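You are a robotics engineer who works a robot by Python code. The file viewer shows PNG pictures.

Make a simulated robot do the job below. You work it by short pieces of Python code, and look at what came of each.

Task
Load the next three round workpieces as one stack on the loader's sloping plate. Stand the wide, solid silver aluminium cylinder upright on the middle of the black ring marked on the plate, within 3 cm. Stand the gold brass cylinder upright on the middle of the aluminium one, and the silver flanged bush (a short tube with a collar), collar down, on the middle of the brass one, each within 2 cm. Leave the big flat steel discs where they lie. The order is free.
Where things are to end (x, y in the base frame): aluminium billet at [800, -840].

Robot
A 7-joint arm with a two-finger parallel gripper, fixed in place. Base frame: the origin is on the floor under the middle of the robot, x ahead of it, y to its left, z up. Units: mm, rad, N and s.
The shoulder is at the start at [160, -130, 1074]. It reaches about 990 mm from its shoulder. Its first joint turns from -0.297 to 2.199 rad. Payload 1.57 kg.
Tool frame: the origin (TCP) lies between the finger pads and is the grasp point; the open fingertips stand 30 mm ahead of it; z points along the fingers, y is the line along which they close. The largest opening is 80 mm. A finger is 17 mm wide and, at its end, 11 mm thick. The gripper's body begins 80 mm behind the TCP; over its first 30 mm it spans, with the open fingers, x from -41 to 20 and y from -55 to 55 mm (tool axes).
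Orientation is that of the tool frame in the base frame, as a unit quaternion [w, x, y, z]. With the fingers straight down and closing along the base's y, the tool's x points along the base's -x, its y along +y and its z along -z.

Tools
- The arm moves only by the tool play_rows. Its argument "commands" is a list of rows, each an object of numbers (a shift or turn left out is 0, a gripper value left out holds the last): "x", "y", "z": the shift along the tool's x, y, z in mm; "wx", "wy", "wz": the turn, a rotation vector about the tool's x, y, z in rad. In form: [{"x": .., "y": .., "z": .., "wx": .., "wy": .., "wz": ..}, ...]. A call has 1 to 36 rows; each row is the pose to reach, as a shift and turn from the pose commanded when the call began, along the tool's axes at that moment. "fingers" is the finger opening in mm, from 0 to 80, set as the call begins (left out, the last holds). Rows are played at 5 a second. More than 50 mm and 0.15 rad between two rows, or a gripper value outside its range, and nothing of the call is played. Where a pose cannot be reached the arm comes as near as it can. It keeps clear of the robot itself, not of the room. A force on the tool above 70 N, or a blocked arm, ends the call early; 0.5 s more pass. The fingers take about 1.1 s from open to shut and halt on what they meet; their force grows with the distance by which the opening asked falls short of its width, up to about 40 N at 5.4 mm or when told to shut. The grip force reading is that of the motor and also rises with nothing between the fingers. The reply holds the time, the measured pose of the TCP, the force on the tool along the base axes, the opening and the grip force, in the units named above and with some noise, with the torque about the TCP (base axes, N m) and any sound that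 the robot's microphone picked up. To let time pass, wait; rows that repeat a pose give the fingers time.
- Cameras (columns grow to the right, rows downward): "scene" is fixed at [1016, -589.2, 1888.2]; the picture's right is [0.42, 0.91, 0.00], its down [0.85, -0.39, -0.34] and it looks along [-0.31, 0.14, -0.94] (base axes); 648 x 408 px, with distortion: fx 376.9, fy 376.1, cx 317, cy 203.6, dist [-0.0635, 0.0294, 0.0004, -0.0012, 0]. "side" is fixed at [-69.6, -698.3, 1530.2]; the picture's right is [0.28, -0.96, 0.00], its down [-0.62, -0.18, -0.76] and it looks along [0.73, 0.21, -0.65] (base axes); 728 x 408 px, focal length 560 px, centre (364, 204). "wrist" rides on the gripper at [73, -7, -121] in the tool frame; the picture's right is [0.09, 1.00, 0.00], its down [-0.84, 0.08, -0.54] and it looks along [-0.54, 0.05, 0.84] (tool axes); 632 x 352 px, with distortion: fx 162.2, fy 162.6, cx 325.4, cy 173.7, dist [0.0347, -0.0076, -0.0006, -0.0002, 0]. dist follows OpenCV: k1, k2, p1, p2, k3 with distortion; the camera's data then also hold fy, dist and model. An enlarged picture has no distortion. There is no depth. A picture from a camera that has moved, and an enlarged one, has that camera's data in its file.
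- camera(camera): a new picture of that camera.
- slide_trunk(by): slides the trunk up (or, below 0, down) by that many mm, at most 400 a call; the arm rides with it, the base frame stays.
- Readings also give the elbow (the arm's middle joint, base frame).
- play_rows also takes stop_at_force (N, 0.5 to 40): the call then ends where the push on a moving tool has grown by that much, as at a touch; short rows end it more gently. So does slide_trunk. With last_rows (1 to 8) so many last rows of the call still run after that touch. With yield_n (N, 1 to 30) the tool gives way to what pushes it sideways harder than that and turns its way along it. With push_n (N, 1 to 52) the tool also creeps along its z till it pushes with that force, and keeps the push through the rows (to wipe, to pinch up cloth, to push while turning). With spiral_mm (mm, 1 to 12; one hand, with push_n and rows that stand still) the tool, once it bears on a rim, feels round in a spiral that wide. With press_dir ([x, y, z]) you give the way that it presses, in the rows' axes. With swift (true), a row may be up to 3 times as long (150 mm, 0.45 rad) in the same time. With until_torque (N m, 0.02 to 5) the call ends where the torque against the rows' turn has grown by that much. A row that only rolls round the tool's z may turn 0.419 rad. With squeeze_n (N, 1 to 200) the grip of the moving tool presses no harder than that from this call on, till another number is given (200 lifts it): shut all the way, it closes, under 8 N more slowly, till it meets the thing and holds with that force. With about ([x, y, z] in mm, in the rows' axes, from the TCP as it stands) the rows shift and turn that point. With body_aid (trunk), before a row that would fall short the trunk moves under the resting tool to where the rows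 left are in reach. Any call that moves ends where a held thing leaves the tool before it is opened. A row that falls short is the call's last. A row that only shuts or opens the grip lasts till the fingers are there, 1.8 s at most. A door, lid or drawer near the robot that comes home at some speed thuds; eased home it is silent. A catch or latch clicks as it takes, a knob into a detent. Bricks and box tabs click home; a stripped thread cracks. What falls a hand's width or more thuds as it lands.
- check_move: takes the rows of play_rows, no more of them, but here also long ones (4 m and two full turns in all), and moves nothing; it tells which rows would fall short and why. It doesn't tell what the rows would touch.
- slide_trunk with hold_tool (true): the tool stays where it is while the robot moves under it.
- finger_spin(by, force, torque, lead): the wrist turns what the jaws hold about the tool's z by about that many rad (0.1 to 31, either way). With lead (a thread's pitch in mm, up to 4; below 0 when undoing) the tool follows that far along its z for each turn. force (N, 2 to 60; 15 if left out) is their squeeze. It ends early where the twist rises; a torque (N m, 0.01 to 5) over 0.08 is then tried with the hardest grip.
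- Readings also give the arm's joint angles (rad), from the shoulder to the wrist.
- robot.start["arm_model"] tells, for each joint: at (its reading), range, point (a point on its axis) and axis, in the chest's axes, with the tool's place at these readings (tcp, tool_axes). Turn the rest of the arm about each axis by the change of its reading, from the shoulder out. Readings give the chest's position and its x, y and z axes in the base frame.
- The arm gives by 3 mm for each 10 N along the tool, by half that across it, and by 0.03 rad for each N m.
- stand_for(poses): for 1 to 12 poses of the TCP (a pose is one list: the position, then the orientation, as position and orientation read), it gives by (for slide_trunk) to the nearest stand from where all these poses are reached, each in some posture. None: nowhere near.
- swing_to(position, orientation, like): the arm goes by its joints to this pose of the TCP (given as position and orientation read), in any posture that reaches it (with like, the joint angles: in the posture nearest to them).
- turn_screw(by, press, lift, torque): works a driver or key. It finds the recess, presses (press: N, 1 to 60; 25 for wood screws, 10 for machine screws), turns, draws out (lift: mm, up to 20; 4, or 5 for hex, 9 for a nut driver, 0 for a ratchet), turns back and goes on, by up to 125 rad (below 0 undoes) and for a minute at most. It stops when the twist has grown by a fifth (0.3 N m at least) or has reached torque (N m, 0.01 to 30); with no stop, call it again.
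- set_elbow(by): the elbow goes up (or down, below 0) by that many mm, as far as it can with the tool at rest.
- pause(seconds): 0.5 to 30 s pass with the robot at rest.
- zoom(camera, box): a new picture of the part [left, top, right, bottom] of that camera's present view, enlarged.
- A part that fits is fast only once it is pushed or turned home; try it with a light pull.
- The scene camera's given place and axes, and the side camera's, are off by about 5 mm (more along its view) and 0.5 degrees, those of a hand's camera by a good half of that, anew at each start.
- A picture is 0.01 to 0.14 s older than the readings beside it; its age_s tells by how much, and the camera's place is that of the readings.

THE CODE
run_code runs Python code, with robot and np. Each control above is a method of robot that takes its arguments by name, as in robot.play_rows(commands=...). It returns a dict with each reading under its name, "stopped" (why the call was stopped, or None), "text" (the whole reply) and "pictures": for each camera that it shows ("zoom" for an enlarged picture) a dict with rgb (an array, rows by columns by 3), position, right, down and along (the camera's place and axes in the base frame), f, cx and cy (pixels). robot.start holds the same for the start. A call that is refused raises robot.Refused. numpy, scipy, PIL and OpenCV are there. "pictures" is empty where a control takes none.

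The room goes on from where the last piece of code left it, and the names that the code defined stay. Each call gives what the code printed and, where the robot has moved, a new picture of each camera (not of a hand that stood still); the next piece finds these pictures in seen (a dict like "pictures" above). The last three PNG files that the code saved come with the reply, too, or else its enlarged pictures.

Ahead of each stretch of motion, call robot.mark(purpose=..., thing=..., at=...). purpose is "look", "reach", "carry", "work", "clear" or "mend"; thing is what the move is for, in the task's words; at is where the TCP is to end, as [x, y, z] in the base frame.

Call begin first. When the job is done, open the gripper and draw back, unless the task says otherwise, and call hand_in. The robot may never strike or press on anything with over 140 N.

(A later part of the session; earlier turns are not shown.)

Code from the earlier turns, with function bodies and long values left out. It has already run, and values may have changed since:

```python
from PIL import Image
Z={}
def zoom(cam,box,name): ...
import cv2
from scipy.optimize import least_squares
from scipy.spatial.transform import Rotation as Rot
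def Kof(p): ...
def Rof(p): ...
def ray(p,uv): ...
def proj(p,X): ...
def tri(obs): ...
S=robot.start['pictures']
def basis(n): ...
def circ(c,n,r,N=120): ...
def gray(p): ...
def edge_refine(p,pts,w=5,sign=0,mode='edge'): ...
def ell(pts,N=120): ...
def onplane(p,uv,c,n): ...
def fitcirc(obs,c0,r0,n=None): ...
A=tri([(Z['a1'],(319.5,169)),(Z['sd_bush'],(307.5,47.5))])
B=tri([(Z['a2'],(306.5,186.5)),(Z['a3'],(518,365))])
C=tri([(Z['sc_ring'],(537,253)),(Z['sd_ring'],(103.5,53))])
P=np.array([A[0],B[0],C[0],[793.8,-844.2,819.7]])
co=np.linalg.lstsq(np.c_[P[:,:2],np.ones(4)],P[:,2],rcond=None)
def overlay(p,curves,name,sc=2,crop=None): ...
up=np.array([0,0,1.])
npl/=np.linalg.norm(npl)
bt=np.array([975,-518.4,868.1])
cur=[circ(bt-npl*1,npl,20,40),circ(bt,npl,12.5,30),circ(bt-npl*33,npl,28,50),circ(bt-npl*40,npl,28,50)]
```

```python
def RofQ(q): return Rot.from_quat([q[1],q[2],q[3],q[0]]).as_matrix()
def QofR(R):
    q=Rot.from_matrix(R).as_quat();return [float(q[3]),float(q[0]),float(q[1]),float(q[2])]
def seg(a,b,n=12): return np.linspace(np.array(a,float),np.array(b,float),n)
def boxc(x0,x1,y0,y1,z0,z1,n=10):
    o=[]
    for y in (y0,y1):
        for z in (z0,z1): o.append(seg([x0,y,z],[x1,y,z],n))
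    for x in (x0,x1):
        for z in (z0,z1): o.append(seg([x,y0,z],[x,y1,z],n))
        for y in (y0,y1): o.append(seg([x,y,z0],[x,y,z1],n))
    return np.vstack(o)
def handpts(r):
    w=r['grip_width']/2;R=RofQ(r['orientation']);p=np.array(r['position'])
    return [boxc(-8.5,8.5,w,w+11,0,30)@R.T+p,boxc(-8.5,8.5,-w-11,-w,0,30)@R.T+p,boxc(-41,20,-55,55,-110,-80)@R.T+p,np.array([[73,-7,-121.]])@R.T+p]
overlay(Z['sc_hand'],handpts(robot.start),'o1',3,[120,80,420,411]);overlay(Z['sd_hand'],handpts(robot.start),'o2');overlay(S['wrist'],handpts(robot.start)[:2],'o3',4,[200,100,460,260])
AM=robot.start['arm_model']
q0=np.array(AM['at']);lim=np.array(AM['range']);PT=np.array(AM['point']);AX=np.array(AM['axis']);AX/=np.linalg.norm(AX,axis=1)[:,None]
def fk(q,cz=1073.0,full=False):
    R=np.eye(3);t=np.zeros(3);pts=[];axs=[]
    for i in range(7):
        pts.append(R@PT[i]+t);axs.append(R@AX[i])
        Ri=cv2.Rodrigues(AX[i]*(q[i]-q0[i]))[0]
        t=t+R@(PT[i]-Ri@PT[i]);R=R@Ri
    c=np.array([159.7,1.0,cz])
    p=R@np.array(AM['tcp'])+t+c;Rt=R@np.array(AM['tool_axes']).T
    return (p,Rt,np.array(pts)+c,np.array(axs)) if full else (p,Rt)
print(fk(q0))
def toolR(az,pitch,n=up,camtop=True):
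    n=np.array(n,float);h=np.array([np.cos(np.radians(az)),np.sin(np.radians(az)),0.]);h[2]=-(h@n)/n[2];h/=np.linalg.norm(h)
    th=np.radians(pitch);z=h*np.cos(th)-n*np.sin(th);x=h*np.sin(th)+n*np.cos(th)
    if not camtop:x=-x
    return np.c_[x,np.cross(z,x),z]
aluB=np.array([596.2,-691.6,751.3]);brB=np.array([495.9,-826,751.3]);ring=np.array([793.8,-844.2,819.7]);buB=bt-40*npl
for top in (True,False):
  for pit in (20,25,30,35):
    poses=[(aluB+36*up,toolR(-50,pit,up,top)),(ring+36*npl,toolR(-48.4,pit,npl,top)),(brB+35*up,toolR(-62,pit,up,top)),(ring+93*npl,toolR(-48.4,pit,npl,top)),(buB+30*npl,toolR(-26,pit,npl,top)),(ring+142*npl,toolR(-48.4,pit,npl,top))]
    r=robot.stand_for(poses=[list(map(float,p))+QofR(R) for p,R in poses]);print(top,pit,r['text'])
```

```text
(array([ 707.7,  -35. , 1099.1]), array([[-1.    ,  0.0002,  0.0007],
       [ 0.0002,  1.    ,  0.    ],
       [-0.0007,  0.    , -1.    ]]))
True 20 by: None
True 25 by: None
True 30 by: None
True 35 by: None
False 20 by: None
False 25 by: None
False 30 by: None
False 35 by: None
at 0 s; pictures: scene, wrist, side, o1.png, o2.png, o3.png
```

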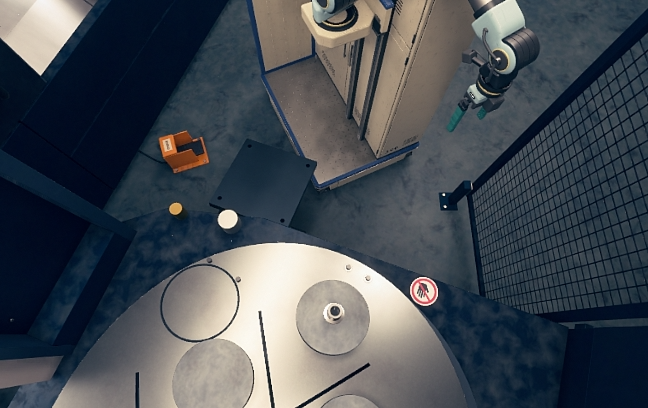

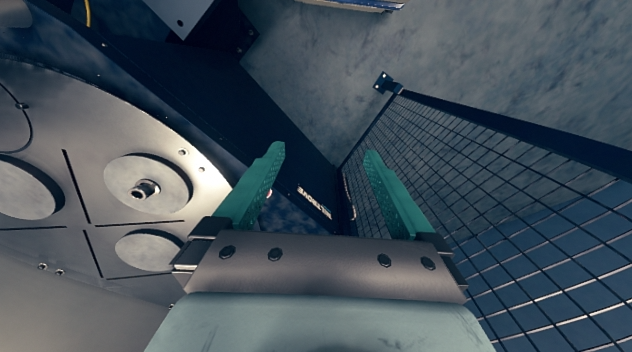

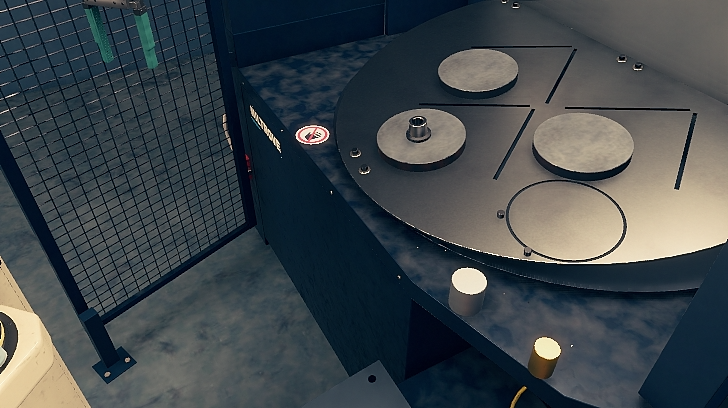

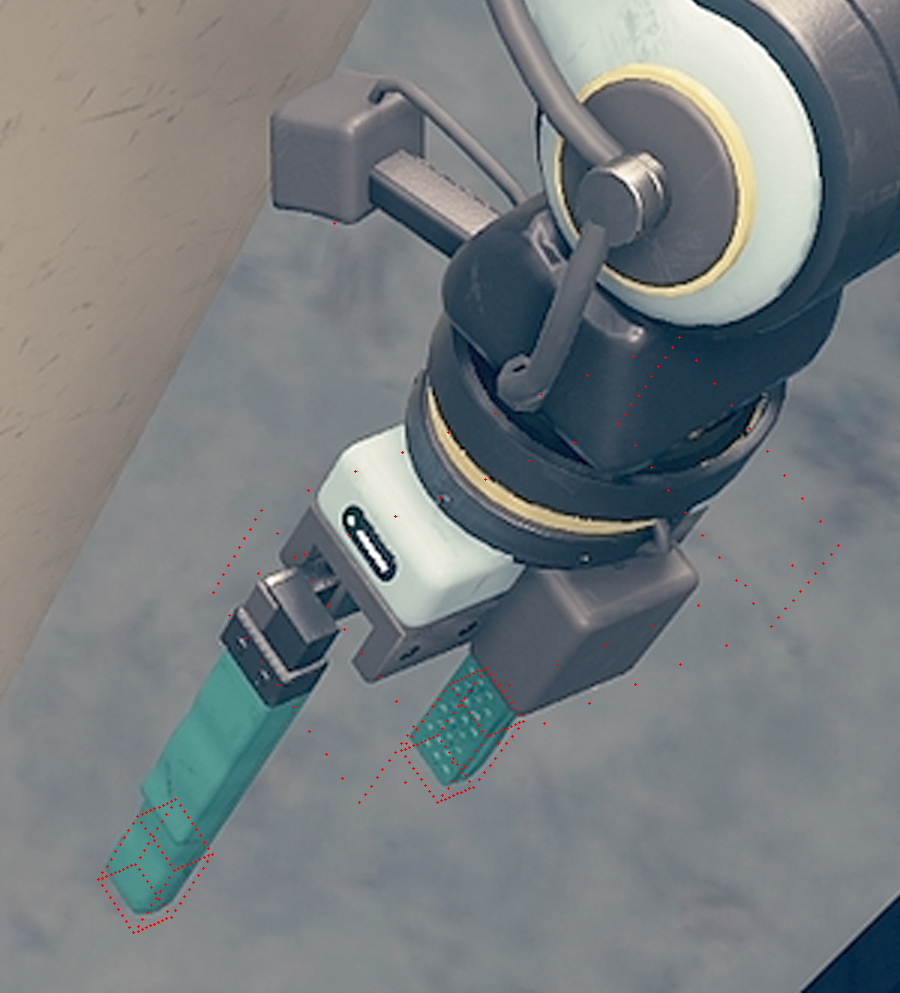

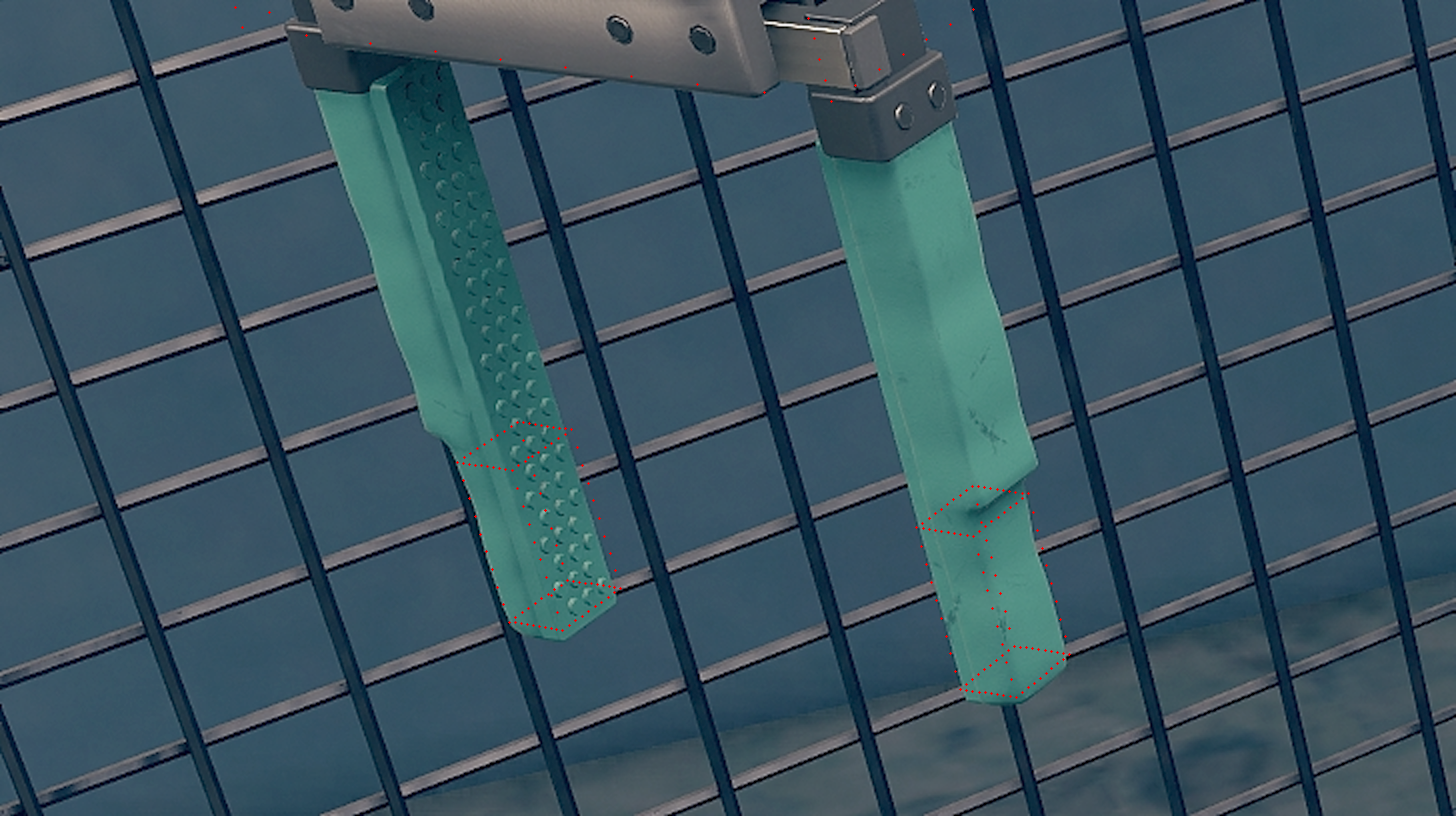

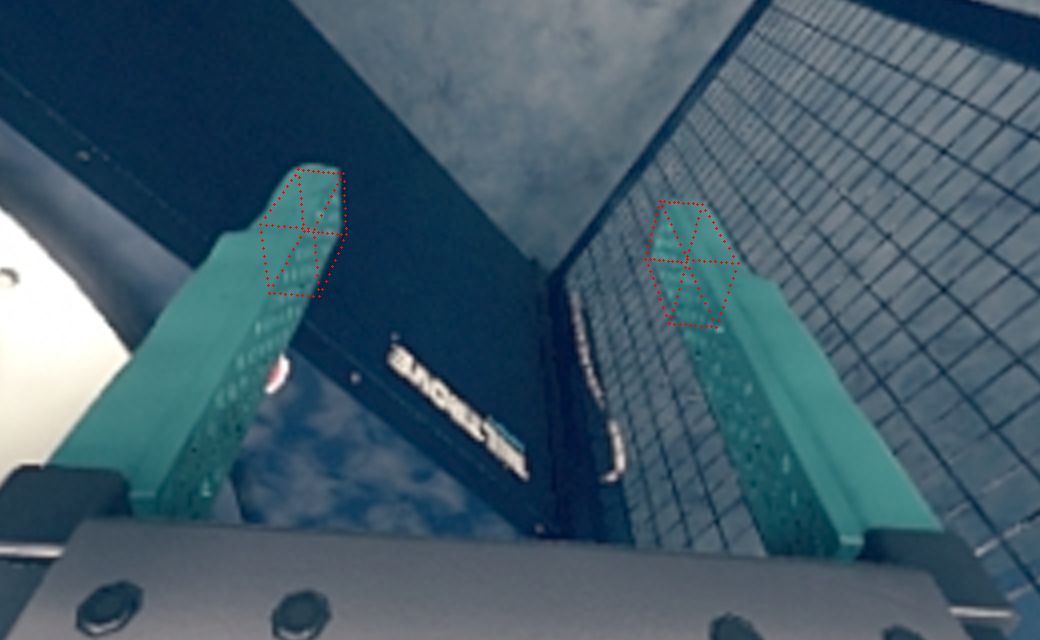

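```python
def sf(poses): return robot.stand_for(poses=[list(map(float,p))+QofR(R) for p,R in poses])['text']
import time
for top in (True,False):
  for pit in (10,20,30):
    t0=time.time()
    poses=[(aluB+36*up,toolR(-50,pit,up,top)),(ring+36*npl,toolR(-48.4,pit,npl,top)),(brB+35*up,toolR(-62,pit,up,top)),(ring+93*npl,toolR(-48.4,pit,npl,top)),(buB+30*npl,toolR(-26,pit,npl,top)),(ring+142*npl,toolR(-48.4,pit,npl,top))]
    print(top,pit,[sf([x]) for x in poses],time.time()-t0)
p,R,pts,axs=fk(np.zeros(7),full=True);print(p,R,pts,axs)
```

```text
True 10 ['by: 0.0', 'by: -200.0', 'by: 0.0', 'by: -100.0', 'by: -200.0', 'by: -100.0'] 0.2257983684539795
True 20 ['by: 0.0', 'by: None', 'by: 0.0', 'by: -100.0', 'by: -100.0', 'by: 0.0'] 0.24434137344360352
True 30 ['by: 0.0', 'by: None', 'by: 0.0', 'by: None', 'by: -100.0', 'by: None'] 0.21513700485229492
False 10 ['by: 0.0', 'by: -200.0', 'by: 0.0', 'by: -100.0', 'by: -200.0', 'by: -100.0'] 0.2192676067352295
False 20 ['by: 0.0', 'by: None', 'by: 0.0', 'by: -100.0', 'by: -100.0', 'by: 0.0'] 0.23294568061828613
False 30 ['by: 0.0', 'by: None', 'by: 0.0', 'by: None', 'by: -100.0', 'by: None'] 0.21492624282836914
[ 158.5932 -129.6352 2058.4563] [[ 1.     -0.0001 -0.0006]
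 [ 0.0001  1.     -0.0003]
 [ 0.0006  0.0003  1.    ]] [[ 159.2    -129.3     973.4   ]
 [ 159.1069 -129.2925 1073.4   ]
 [ 158.9874 -129.3331 1194.2864]
 [ 197.8989 -129.4774 1476.2756]
 [ 158.8118 -129.4644 1590.5697]
 [ 158.6818 -129.5821 1833.4563]
 [ 158.6849 -129.5934 1903.4563]] [[ 0.0006  0.0003 -1.    ]
 [-0.0001  1.      0.0003]
 [-0.0006 -0.0003  1.    ]
 [-0.0001  1.      0.0003]
 [-0.0006 -0.0003  1.    ]
 [-0.0002  1.      0.0003]
 [-0.0006 -0.0003  1.    ]]
at 0 s; pictures: scene, wrist, side
```

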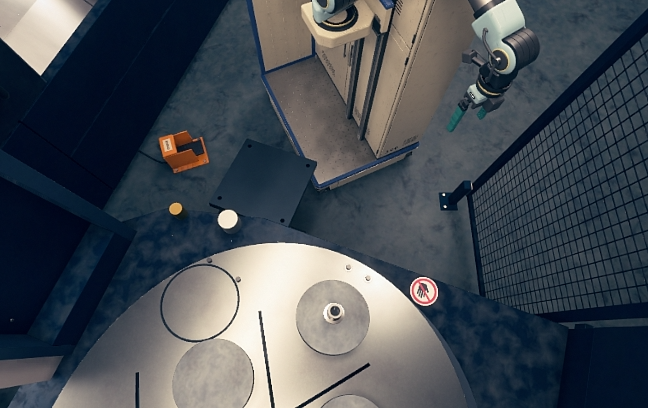

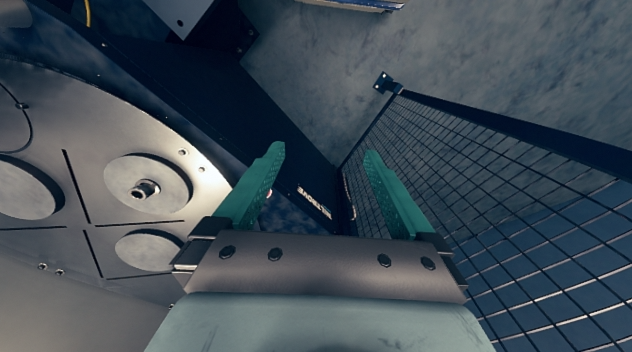

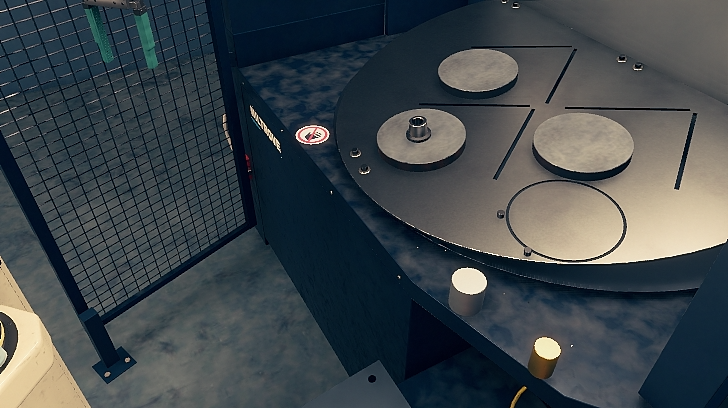

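```python
cmdP=np.array(robot.start['position']);cmdR=RofQ(robot.start['orientation'])
def rows_of(poses,P0=None,R0=None):
    P0=cmdP if P0 is None else P0;R0=cmdR if R0 is None else R0
    o=[]
    for p,R in poses:
        d=R0.T@(np.array(p)-P0);w=Rot.from_matrix(R0.T@R).as_rotvec()
        o.append(dict(x=float(d[0]),y=float(d[1]),z=float(d[2]),wx=float(w[0]),wy=float(w[1]),wz=float(w[2])))
    return o
for top in (False,True):
  for pit in (10,20,25,30,35,40):
    dz=np.array([0,0,150.])
    poses=[(np.array([650,-400,1100.]),toolR(-30,60,up,False)@Rot.from_rotvec([0,0,1.5*top]).as_matrix()),(aluB+36*up+dz,toolR(-50,pit,up,top)),(ring+36*npl+dz,toolR(-48.4,pit,npl,top))]
    r=robot.check_move(commands=rows_of(poses));print(top,pit,r['text'])
print(r.keys())
```

```text
False 10 every row is in reach
False 20 every row is in reach
False 25 every row is in reach
False 30 every row is in reach
False 35 every row is in reach
False 40 every row is in reach
True 10 would fall short: row 2, 3 (row 2: joint 5 at its end (1 is at the shoulder); short by 25.0 mm and 0.314 rad; another posture of the arm reaches the last pose; with body_aid the robot looks for a place from which the rows are in reach)
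True 20 every row is in reach
True 25 every row is in reach
True 30 every row is in reach
True 35 every row is in reach
True 40 every row is in reach
dict_keys(['stopped', 'text', 'every row is in reach', 'pictures'])
at 0 s; pictures: scene, wrist, side
```

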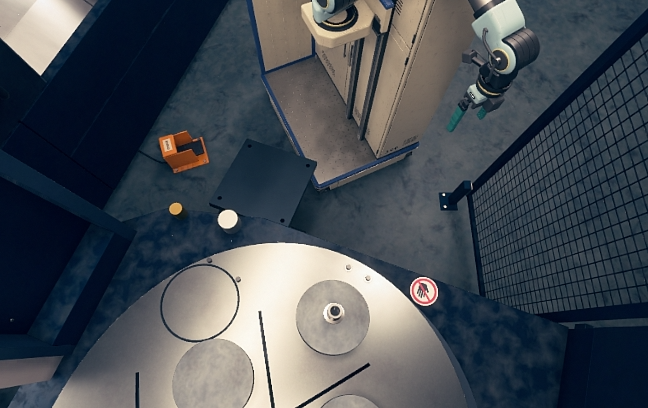

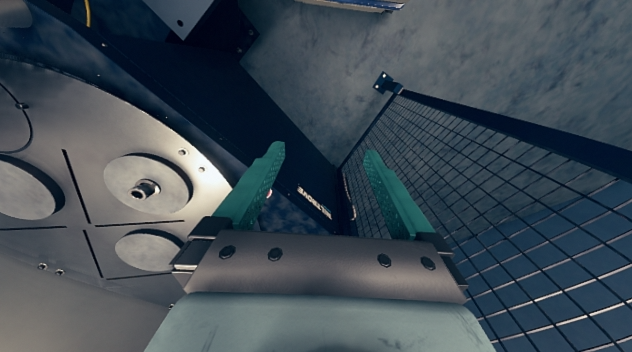

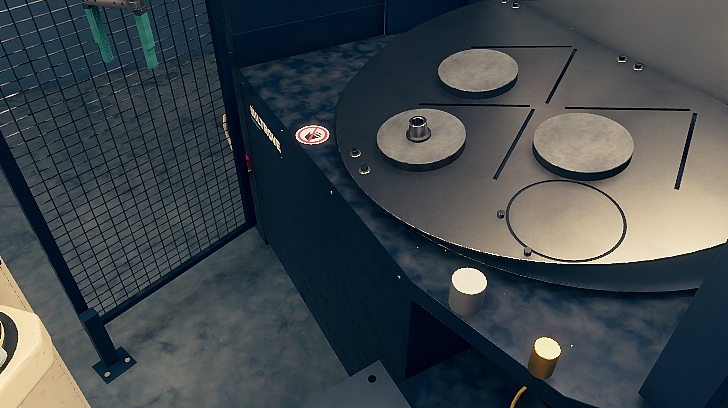

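```python
SH=np.array([159.1,-129.3])
def azof(p): return np.degrees(np.arctan2(p[1]-SH[1],p[0]-SH[0]))
def ik(p,R,qs,cz):
    def f(q):
        pp,RR=fk(q,cz);return np.r_[pp-p,300*Rot.from_matrix(R.T@RR).as_rotvec(),2*q[2],0.3*(q-qs)]
    r=least_squares(f,np.clip(qs,lim[:,0]+1e-3,lim[:,1]-1e-3),bounds=(lim[:,0],lim[:,1]));return r.x,np.linalg.norm(r.fun[:6])
def gp(base,n,h,pit,ahead,az=None):
    R=toolR(azof(base) if az is None else az,pit,n,False);return base+h*n-ahead*R[:,2],R
PIT=33
def seq(pit):
    a=gp(aluB,up,36,pit,10);A=gp(ring,npl,36,pit,10);b=gp(brB,up,34,pit,10);B=gp(ring+58*npl,npl,34,pit,10);c=gp(buB,npl,29,pit,14);C=gp(ring+112*npl,npl,29,pit,14)
    bk=lambda x,d=80:(x[0]-d*x[1][:,2],x[1]);U=lambda x,d:(x[0]+d*up,x[1])
    return [bk(a),a,U(a,100),U(A,30),A,bk(A),bk(b),b,U(b,150),U(B,30),B,bk(B),bk(c),c,U(c,120),U(C,30),C,bk(C)]
for dz in (0,50,100):
    ps=seq(PIT)
    print(dz,robot.check_move(commands=rows_of([(p+dz*up,R) for p,R in ps]))['text'])
    q=q0.copy()
    for p,R in ps:
        q,e=ik(p,R,q,1073-dz)
        if dz!=50: print('  ',p.round(0),q.round(2),round(e,1))
```

```text
0 every row is in reach
   [ 550. -632.  836.] [ 0.89  0.88 -0.02  2.05 -0.01 -0.78  0.02] 0.0
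   [ 591. -685.  793.] [ 0.91  1.04 -0.    1.79 -0.   -0.68  0.  ] 0.0
   [ 591. -685.  893.] [ 0.91  0.82 -0.    1.86  0.   -0.54 -0.  ] 0.0
   [ 785. -834.  890.] [ 0.84  1.38 -0.    0.67  0.   -0.03 -0.  ] 0.0
   [ 785. -834.  860.] [ 0.84  1.44 -0.    0.62  0.   -0.04 -0.  ] 0.0
   [ 737. -780.  894.] [ 0.85  1.13  0.    1.2   0.   -0.32 -0.  ] 0.0
   [ 463. -758.  834.] [ 1.12  0.94 -0.    1.84 -0.   -0.64  0.  ] 0.0
   [ 492. -818.  791.] [ 1.12  1.12 -0.    1.55  0.   -0.52 -0.  ] 0.0
   [ 492. -818.  941.] [ 1.12  0.83 -0.    1.64  0.   -0.32 -0.  ] 0.0
   [ 780. -828.  945.] [ 0.84  1.24 -0.    0.79  0.   -0.02 -0.  ] 0.0
   [ 780. -828.  915.] [ 0.84  1.29 -0.    0.77  0.01 -0.05 -0.01] 0.0
   [ 732. -774.  949.] [ 0.85  1.02  0.    1.27  0.   -0.27 -0.  ] 0.0
   [ 901. -481.  898.] [ 0.43  1.02  0.    1.44  0.1  -0.44 -0.13] 0.0
   [ 965. -514.  863.] [ 0.43  1.25 -0.    1.04  0.15 -0.26 -0.18] 0.0
   [ 965. -514.  983.] [ 0.43  1.05 -0.02  1.09  0.27 -0.12 -0.3 ] 0.0
   [ 773. -821.  995.] [ 0.84  1.13 -0.    0.88  0.28  0.   -0.28] 0.0
   [ 773. -821.  965.] [ 0.85  1.17  0.02  0.88  0.22 -0.04 -0.24] 0.0
   [ 725. -767. 1000.] [ 0.85  0.92  0.02  1.32  0.03 -0.23 -0.04] 0.0
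50 every row is in reach
100 every row is in reach
   [ 550. -632.  836.] [ 0.89  0.64 -0.02  2.1  -0.01 -0.59  0.02] 0.0
   [ 591. -685.  793.] [ 0.91  0.82 -0.    1.86 -0.   -0.54  0.  ] 0.0
   [ 591. -685.  893.] [ 0.91  0.63 -0.    1.86  0.   -0.35 -0.  ] 0.0
   [ 785. -834.  890.] [ 0.84  1.21 -0.    0.72 -0.    0.08  0.  ] 0.0
   [ 785. -834.  860.] [ 0.84  1.26 -0.    0.72 -0.    0.04  0.  ] 0.0
   [ 737. -780.  894.] [ 0.84  0.97 -0.    1.23  0.   -0.19 -0.  ] 0.0
   [ 463. -758.  834.] [ 1.12  0.73 -0.    1.89 -0.   -0.47  0.  ] 0.0
   [ 492. -818.  791.] [ 1.12  0.92 -0.    1.63  0.   -0.4  -0.  ] 0.0
   [ 492. -818.  941.] [ 1.12  0.67 -0.    1.61  0.   -0.13 -0.  ] 0.0
   [ 780. -828.  945.] [ 0.85  1.12  0.    0.77 -0.01  0.13  0.01] 0.0
   [ 780. -828.  915.] [ 0.84  1.15  0.    0.79 -0.01  0.08  0.01] 0.0
   [ 732. -774.  949.] [ 0.84  0.88 -0.    1.25  0.   -0.11 -0.  ] 0.0
   [ 901. -481.  898.] [ 0.43  0.85 -0.01  1.46  0.15 -0.29 -0.17] 0.0
   [ 965. -514.  863.] [ 0.43  1.08 -0.01  1.09  0.24 -0.15 -0.27] 0.0
   [ 965. -514.  983.] [ 0.39  0.93 -0.09  1.04  0.01  0.06  0.01] 0.0
   [ 773. -821.  995.] [ 0.84  1.03 -0.01  0.8   0.01  0.18 -0.01] 0.0
   [ 773. -821.  965.] [ 0.84  1.06 -0.    0.84  0.    0.12 -0.  ] 0.0
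   [ 725. -767. 1000.] [ 0.84  0.79 -0.    1.26  0.   -0.04 -0.  ] 0.0
at 0 s; pictures: scene, wrist, side
```

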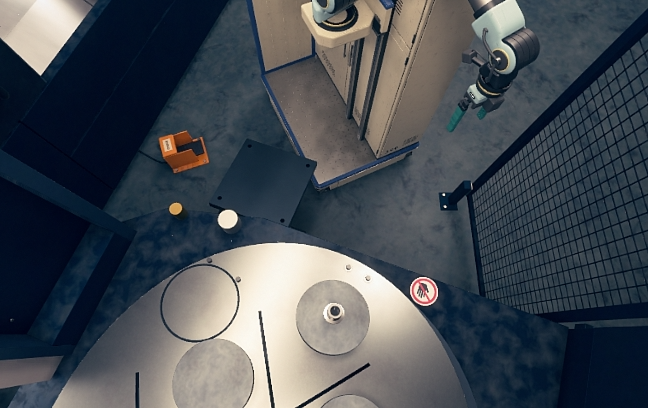

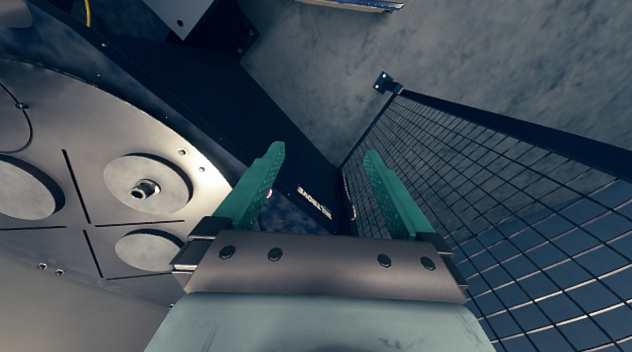

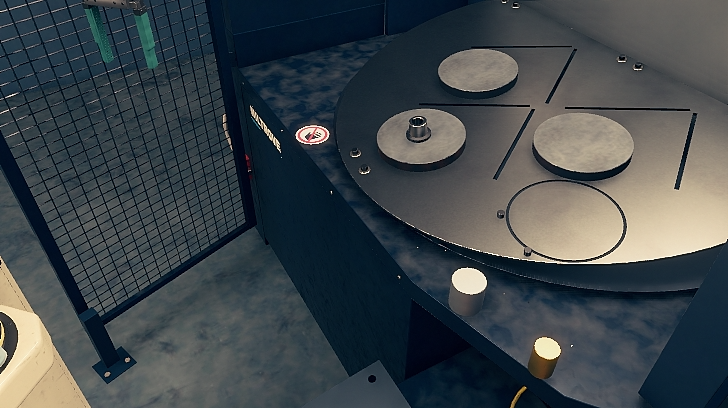

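```python
from scipy.special import comb
from scipy.interpolate import BSpline
def curve(cp,N=600):
    cp=np.array(cp,float);k=min(3,len(cp)-1);t=np.r_[np.zeros(k),np.linspace(0,1,len(cp)-k+1),np.ones(k)]
    X=BSpline(t,cp,k)(np.linspace(0,1,N));s=np.r_[0,np.cumsum(np.linalg.norm(np.diff(X,axis=0),axis=1))];return X,s
def plan(cp,R1,vmax=42,acc=10,dec=8,r0=0,r1=1,R0=None):
    R0=cmdR if R0 is None else R0
    X,s=curve(cp);L=s[-1]
    ss=np.linspace(0,L,4001);sm=(ss[1:]+ss[:-1])/2
    v=np.minimum(vmax,np.minimum(np.sqrt(2*acc*sm),np.sqrt(2*dec*(L-sm))));T=np.r_[0,np.cumsum(np.diff(ss)/v)]
    n=int(np.ceil(T[-1]));sk=np.interp(np.arange(1,n+1)/n*T[-1],T,ss)
    w=Rot.from_matrix(R0.T@R1).as_rotvec();o=[]
    for a in sk:
        u=np.clip((a/L-r0)/(r1-r0),0,1);u=0.5*u+0.5*u*u*(3-2*u)
        o.append((np.array([np.interp(a,s,X[:,i]) for i in range(3)]),R0@Rot.from_rotvec(w*u).as_matrix()))
    return o
def steps(ps):
    a=[(cmdP,cmdR)]+list(ps)
    return len(ps),max(np.linalg.norm(a[i+1][0]-a[i][0]) for i in range(len(ps))),max(Rot.from_matrix(a[i][1].T@a[i+1][1]).magnitude() for i in range(len(ps)))
def play(ps,**kw):
    global cmdP,cmdR,last
    r=robot.play_rows(commands=rows_of(ps),**kw);last=r
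    print(r['text'])
    if r['stopped'] is None: cmdP,cmdR=np.array(ps[-1][0]),ps[-1][1]
    else:
        print('STOPPED',r['stopped']);cmdP,cmdR=np.array(r['position']),RofQ(r['orientation'])
    print('err',(np.array(r['position'])-ps[-1][0]).round(1),Rot.from_matrix(ps[-1][1].T@RofQ(r['orientation'])).as_rotvec().round(4))
    return r
L=lambda p:[round(float(x),1) for x in p]
gA=gp(aluB,up,36,PIT,10);zA=gA[1][:,2]
pre=gA[0]-75*zA
ps=plan([cmdP,[660,-300,1040],pre-110*zA+np.array([25,20,0]),pre],gA[1],r1=0.88)
print(steps(ps));c=robot.check_move(commands=rows_of(ps))['text'];print(c)
if c.startswith('every'):
    robot.mark(purpose='reach',thing='aluminium cylinder',at=L(gA[0]))
    r=play(ps,fingers=80)
```

```text
(21, np.float64(41.63388519313779), 0.11469669439927682)
every row is in reach
t: 5.3
position: [553.0, -635.8, 836.9]
orientation: [0.43, 0.385, 0.788, -0.213]
force: [0.3, -0.8, 0.7]
ft_torque: [0.04, 0.01, 0.02]
grip_width: 80.0
grasp_force: 0.1
joint angles: [0.401, 1.023, -0.63, 2.042, -0.22, -0.84, 0.667]
elbow: [479.7, -289.6, 1259.0]
joints allow a turn about the tool's z of: [5.061, -3.142]
trunk travel left (down, up): [-649.0, 141.0]
chest position: [160.0, -1.1, 1073.5]
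chest axes: [[1.0, 0.0, -0.0005], [0.0, 1.0, 0.0003], [0.0005, -0.0003, 1.0]]
err [ 0.6 -0.5  3.3] [ 0.0037 -0.0065 -0.0031]
at 5 s; pictures: scene, wrist, side
```

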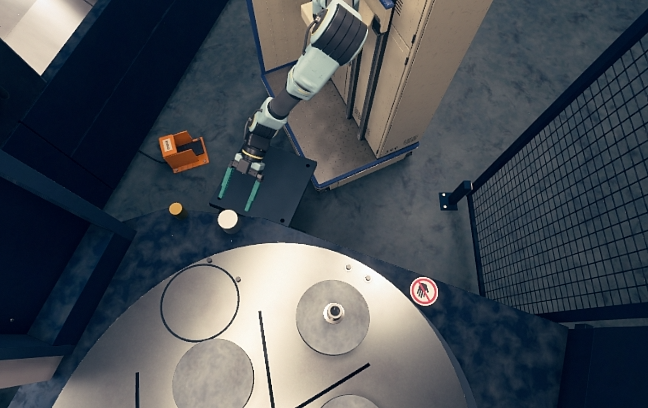

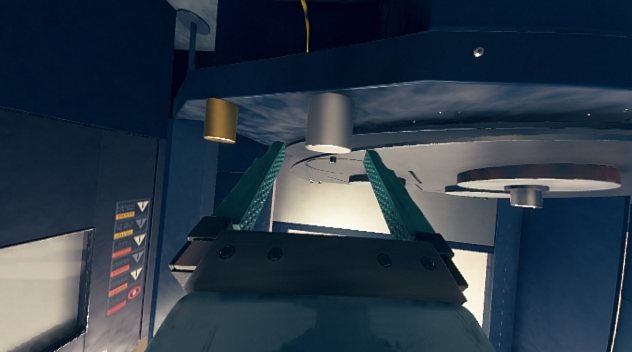

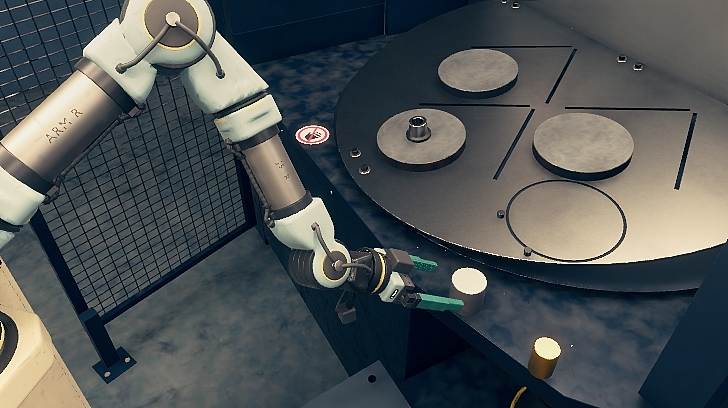

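```python
def zq(cam,box,name):
    r=robot.zoom(camera=cam,box=box);p=r['pictures']['zoom'];Z[name]=p;return p,r
def cyl(b,n,r,h,N=40): return [circ(b+0.8*n,n,r,N),circ(b+(h-0.8)*n,n,r,N)]
p,r=zq('wrist',[190,70,390,180],'w1');print(r['text'],{a:b for a,b in p.items() if a!='rgb'})
overlay(p,cyl(aluB,up,30,58)+cyl(brB,up,20,54)+handpts(last)[:2]+[circ(ring,npl,106,60)],'o1')
p,r=zq('side',[370,240,500,325],'s1');overlay(p,cyl(aluB,up,30,58)+handpts(last)[:2],'o2')
p,r=zq('scene',[190,170,290,238],'c1');overlay(p,cyl(aluB,up,30,58)+handpts(last)[:2],'o3')
p,r=zq('wrist',[470,160,580,222],'w1b')
pose1=dict(last)
```

```text
3.21 times; it has an f, cx and cy of its own {'position': array([ 459.3, -528.9,  841.8]), 'right': array([ 0.7556,  0.6499, -0.0826]), 'down': array([0.0633, 0.0529, 0.9966]), 'along': array([ 0.652 , -0.7582, -0.0011]), 'f': 520.2, 'cx': 425.7, 'cy': 328.8, 'age_s': 0.028}
at 5 s; pictures: o1.png, o2.png, o3.png
```

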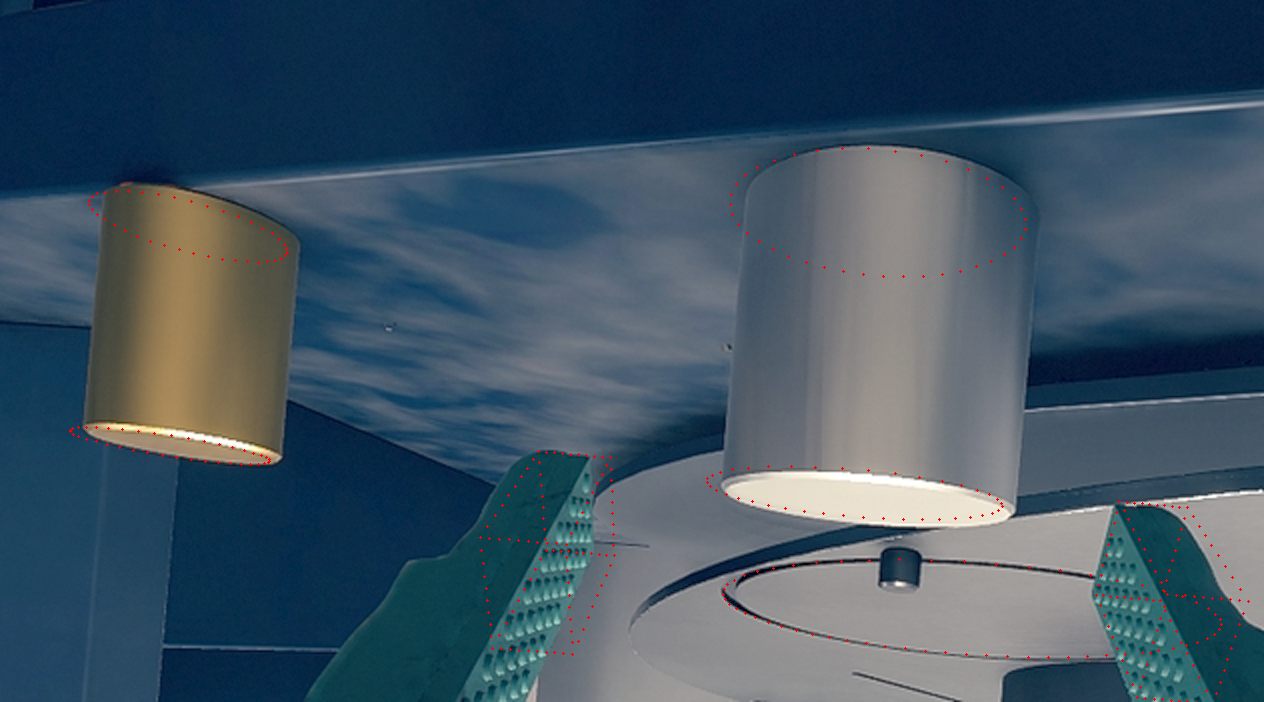

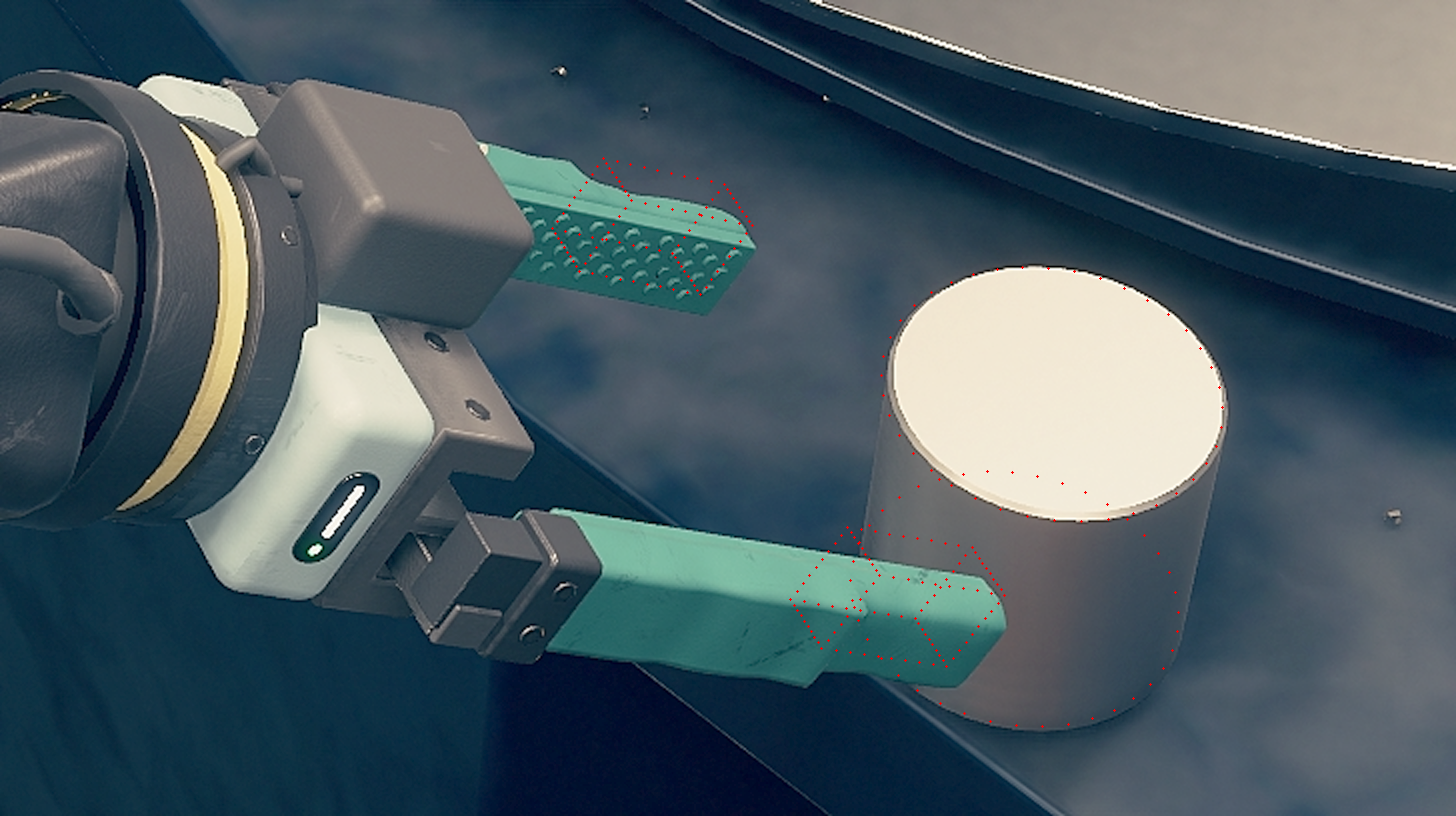

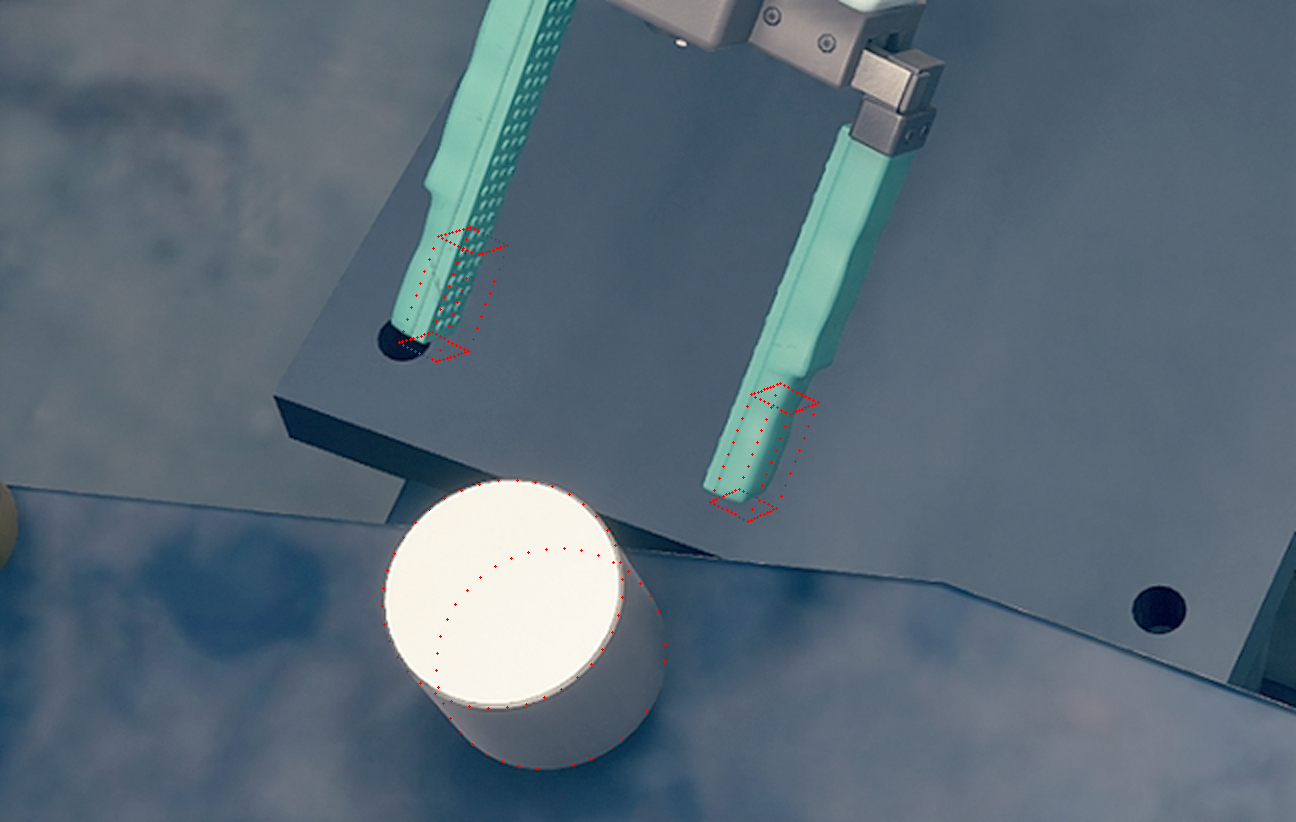

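```python
def camoff(r,p):
    R=RofQ(r['orientation']);return R.T@(p['position']-np.array(r['position'])),Rof(p)@R
print(camoff(robot.start,S['wrist']))
print(camoff(last,Z['w1']))
print(last['pictures'].keys())
if 'wrist' in last['pictures']: print(camoff(last,last['pictures']['wrist']))
for i in range(3):
    r=robot.camera(camera='wrist');print(r['text'],r['pictures']['wrist']['position'],r['pictures']['wrist']['along'])
print(cmdP,fk(np.array(last['joint angles']))[0]+np.array(last['chest position'])-[159.7,1,1073])
print(cmdP+cmdR@[73,-7,-121])
```

```text
(array([  74.3   ,   -5.955 , -122.5122]), array([[ 0.0914,  0.9958,  0.0009],
       [-0.836 ,  0.0771, -0.5432],
       [-0.541 ,  0.0489,  0.8395]]))
(array([  72.4168,   -8.5952, -122.1198]), array([[ 0.0931,  0.9957, -0.0007],
       [-0.838 ,  0.0779, -0.5401],
       [-0.5378,  0.0509,  0.8415]]))
dict_keys([])
taken [ 459.3 -528.9  841.8] [ 0.652  -0.7582 -0.0011]
taken [ 459.3 -528.9  841.8] [ 0.652  -0.7582 -0.0011]
taken [ 459.3 -528.9  841.8] [ 0.652  -0.7582 -0.0011]
[ 552.4493 -635.3176  833.5943] [ 550.6443 -638.1508  837.2416]
[ 460.2412 -528.1038  838.2727]
at 5 s; pictures: none, as the robot has not moved
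```

```python
h=lambda u,v,sc=2:((u+.5)/sc-.5,(v+.5)/sc-.5)
Rn=RofQ(last['orientation']);pn=np.array(last['position'])
a=tri([(Z['s1'],h(756,246)),(Z['c1'],h(704,487))]);b=tri([(Z['s1'],h(980,576)),(Z['c1'],h(430,342))])
print(a,b,Rn.T@(a[0]-pn),Rn.T@(b[0]-pn))
tcp_fc=(a[0]+b[0])/2-Rn@[-8.5,0,30];print('tcp in fixed-cam frame',tcp_fc,tcp_fc-pn,tcp_fc-cmdP)
print('alu base in tool',Rn.T@(aluB-tcp_fc))
# wrist: fit cylinder from silhouette points
def silfit(p,uvs,n,r,c0,rim=()):
    def f(x):
        o=[]
        for uv in uvs:
            d=ray(p,uv)[0];m=np.cross(d,n);m/=np.linalg.norm(m);o.append(abs((x-p['position'])@m)-r)
        for uv,hh in rim:
            c=proj(p,circ(x+hh*n,n,r,720));o.append(np.linalg.norm(c-uv,axis=1).min()*0.4)
        return o
    rr=least_squares(f,c0);return rr.x,rr.fun
xa,e=silfit(Z['w1'],[h(745,200),h(722,485),h(1040,220),h(1016,505)],up,30,aluB,[(h(880,145),0.5),(h(870,470),57)]);print(xa,e,xa-aluB)
xb,e=silfit(Z['w1'],[h(104,205),h(85,420),h(298,250),h(283,450)],up,20,brB,[(h(200,194),0.5),(h(180,427),53)]);print(xb,e,xb-brB)
# fingertips in the wrist picture, with the nominal mount
co=np.array([73,-7,-121.]);tcp_w=Z['w1']['position']-Rn@co;print('tcp by wrist place',tcp_w)
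for uv in (h(589,456),h(1116,505)):
    d=Rn.T@ray(Z['w1'],uv)[0];print(co+d*(30-co[2])/d[2])
print('alu base in tool (wrist)',Rn.T@(xa-tcp_w))
```

```text
(array([ 598.6, -635.6,  827.1]), array([0.8, 0.8])) (array([ 534. , -684.8,  827.6]), array([1.3, 1.3])) [-6.864  36.209  28.5873] [ -6.6008 -44.9917  27.9404]
tcp in fixed-cam frame [ 548.0475 -636.5827  836.3677] [-4.9525 -0.7827 -0.5323] [-4.4017 -1.2651  2.7734]
alu base in tool [ 32.2707   4.7461 107.3227]
[ 598.2197 -689.3729  751.2269] [-0.1266 -0.2519 -0.1263 -0.2172  0.304   0.3134] [ 2.0197  2.2271 -0.0731]
[ 498.588  -826.4736  749.2066] [-0.1239  0.062  -0.1903  0.177   0.0403  0.0776] [ 2.688  -0.4736 -2.0934]
tcp by wrist place [ 551.3581 -636.2773  838.0022]
[  9.4312 -41.4335  30.    ]
[ 8.9121 40.9096 30.    ]
alu base in tool (wrist) [ 34.9536   4.9109 106.2978]
at 5 s; pictures: none, as the robot has not moved
```

```python
tgt=cmdP+cmdR@[2.3,4.8,76.5]
ps=plan([cmdP,cmdP+cmdR@[2.3,4.8,25],tgt],cmdR,vmax=22,acc=8,dec=5);print(steps(ps))
robot.mark(purpose='reach',thing='aluminium cylinder',at=L(tgt))
r=play(ps)
def tcpw():
    p=robot.camera(camera='wrist')['pictures']['wrist']
    R=Rof(p).T@MOUNT;U,_,Vt=np.linalg.svd(R);R=U@Vt
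    return p['position']-R@co,R
MOUNT=np.array([[0.0922,0.9957,0.0],[-0.837,0.0775,-0.5416],[-0.5394,0.0499,0.8405]])
pw,Rw=tcpw();print(pw,pw-cmdP,'alu in tool',Rw.T@(xa-pw))
def hp(p,R,w): return handpts({'grip_width':w,'orientation':QofR(R),'position':p})[:2]
p,_=zq('wrist',[240,90,420,200],'w2');overlay(p,cyl(xa,up,30,58)+hp(pw,Rw,80),'o1')
p,_=zq('side',[400,250,520,325],'s2');overlay(p,cyl(aluB,up,30,58),'o2')
p,_=zq('scene',[185,185,275,245],'c2');overlay(p,cyl(aluB,up,30,58),'o3')
```

```text
(8, np.float64(17.403921798117846), 0.0)
t: 7.3
position: [593.2, -683.4, 793.2]
orientation: [0.43, 0.385, 0.788, -0.213]
force: [-0.6, 0.4, 0.7]
ft_torque: [0.01, 0.0, 0.0]
grip_width: 80.0
grasp_force: 0.1
joint angles: [0.464, 1.159, -0.583, 1.792, -0.201, -0.735, 0.689]
elbow: [492.6, -320.0, 1206.2]
joints allow a turn about the tool's z of: [5.061, -2.793]
trunk travel left (down, up): [-649.0, 141.0]
chest position: [160.1, -1.2, 1073.4]
chest axes: [[1.0, 0.0, -0.0006], [0.0, 1.0, 0.0003], [0.0006, -0.0003, 1.0]]
err [-1.6 -1.4  3.2] [ 0.0037 -0.0065 -0.0031]
[ 593.3304 -684.3038  794.3901] [-1.5155 -2.2669  4.3896] alu in tool [32.5072  0.9439 29.2413]
at 7 s; pictures: scene, wrist, side, o1.png, o2.png, o3.png
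```

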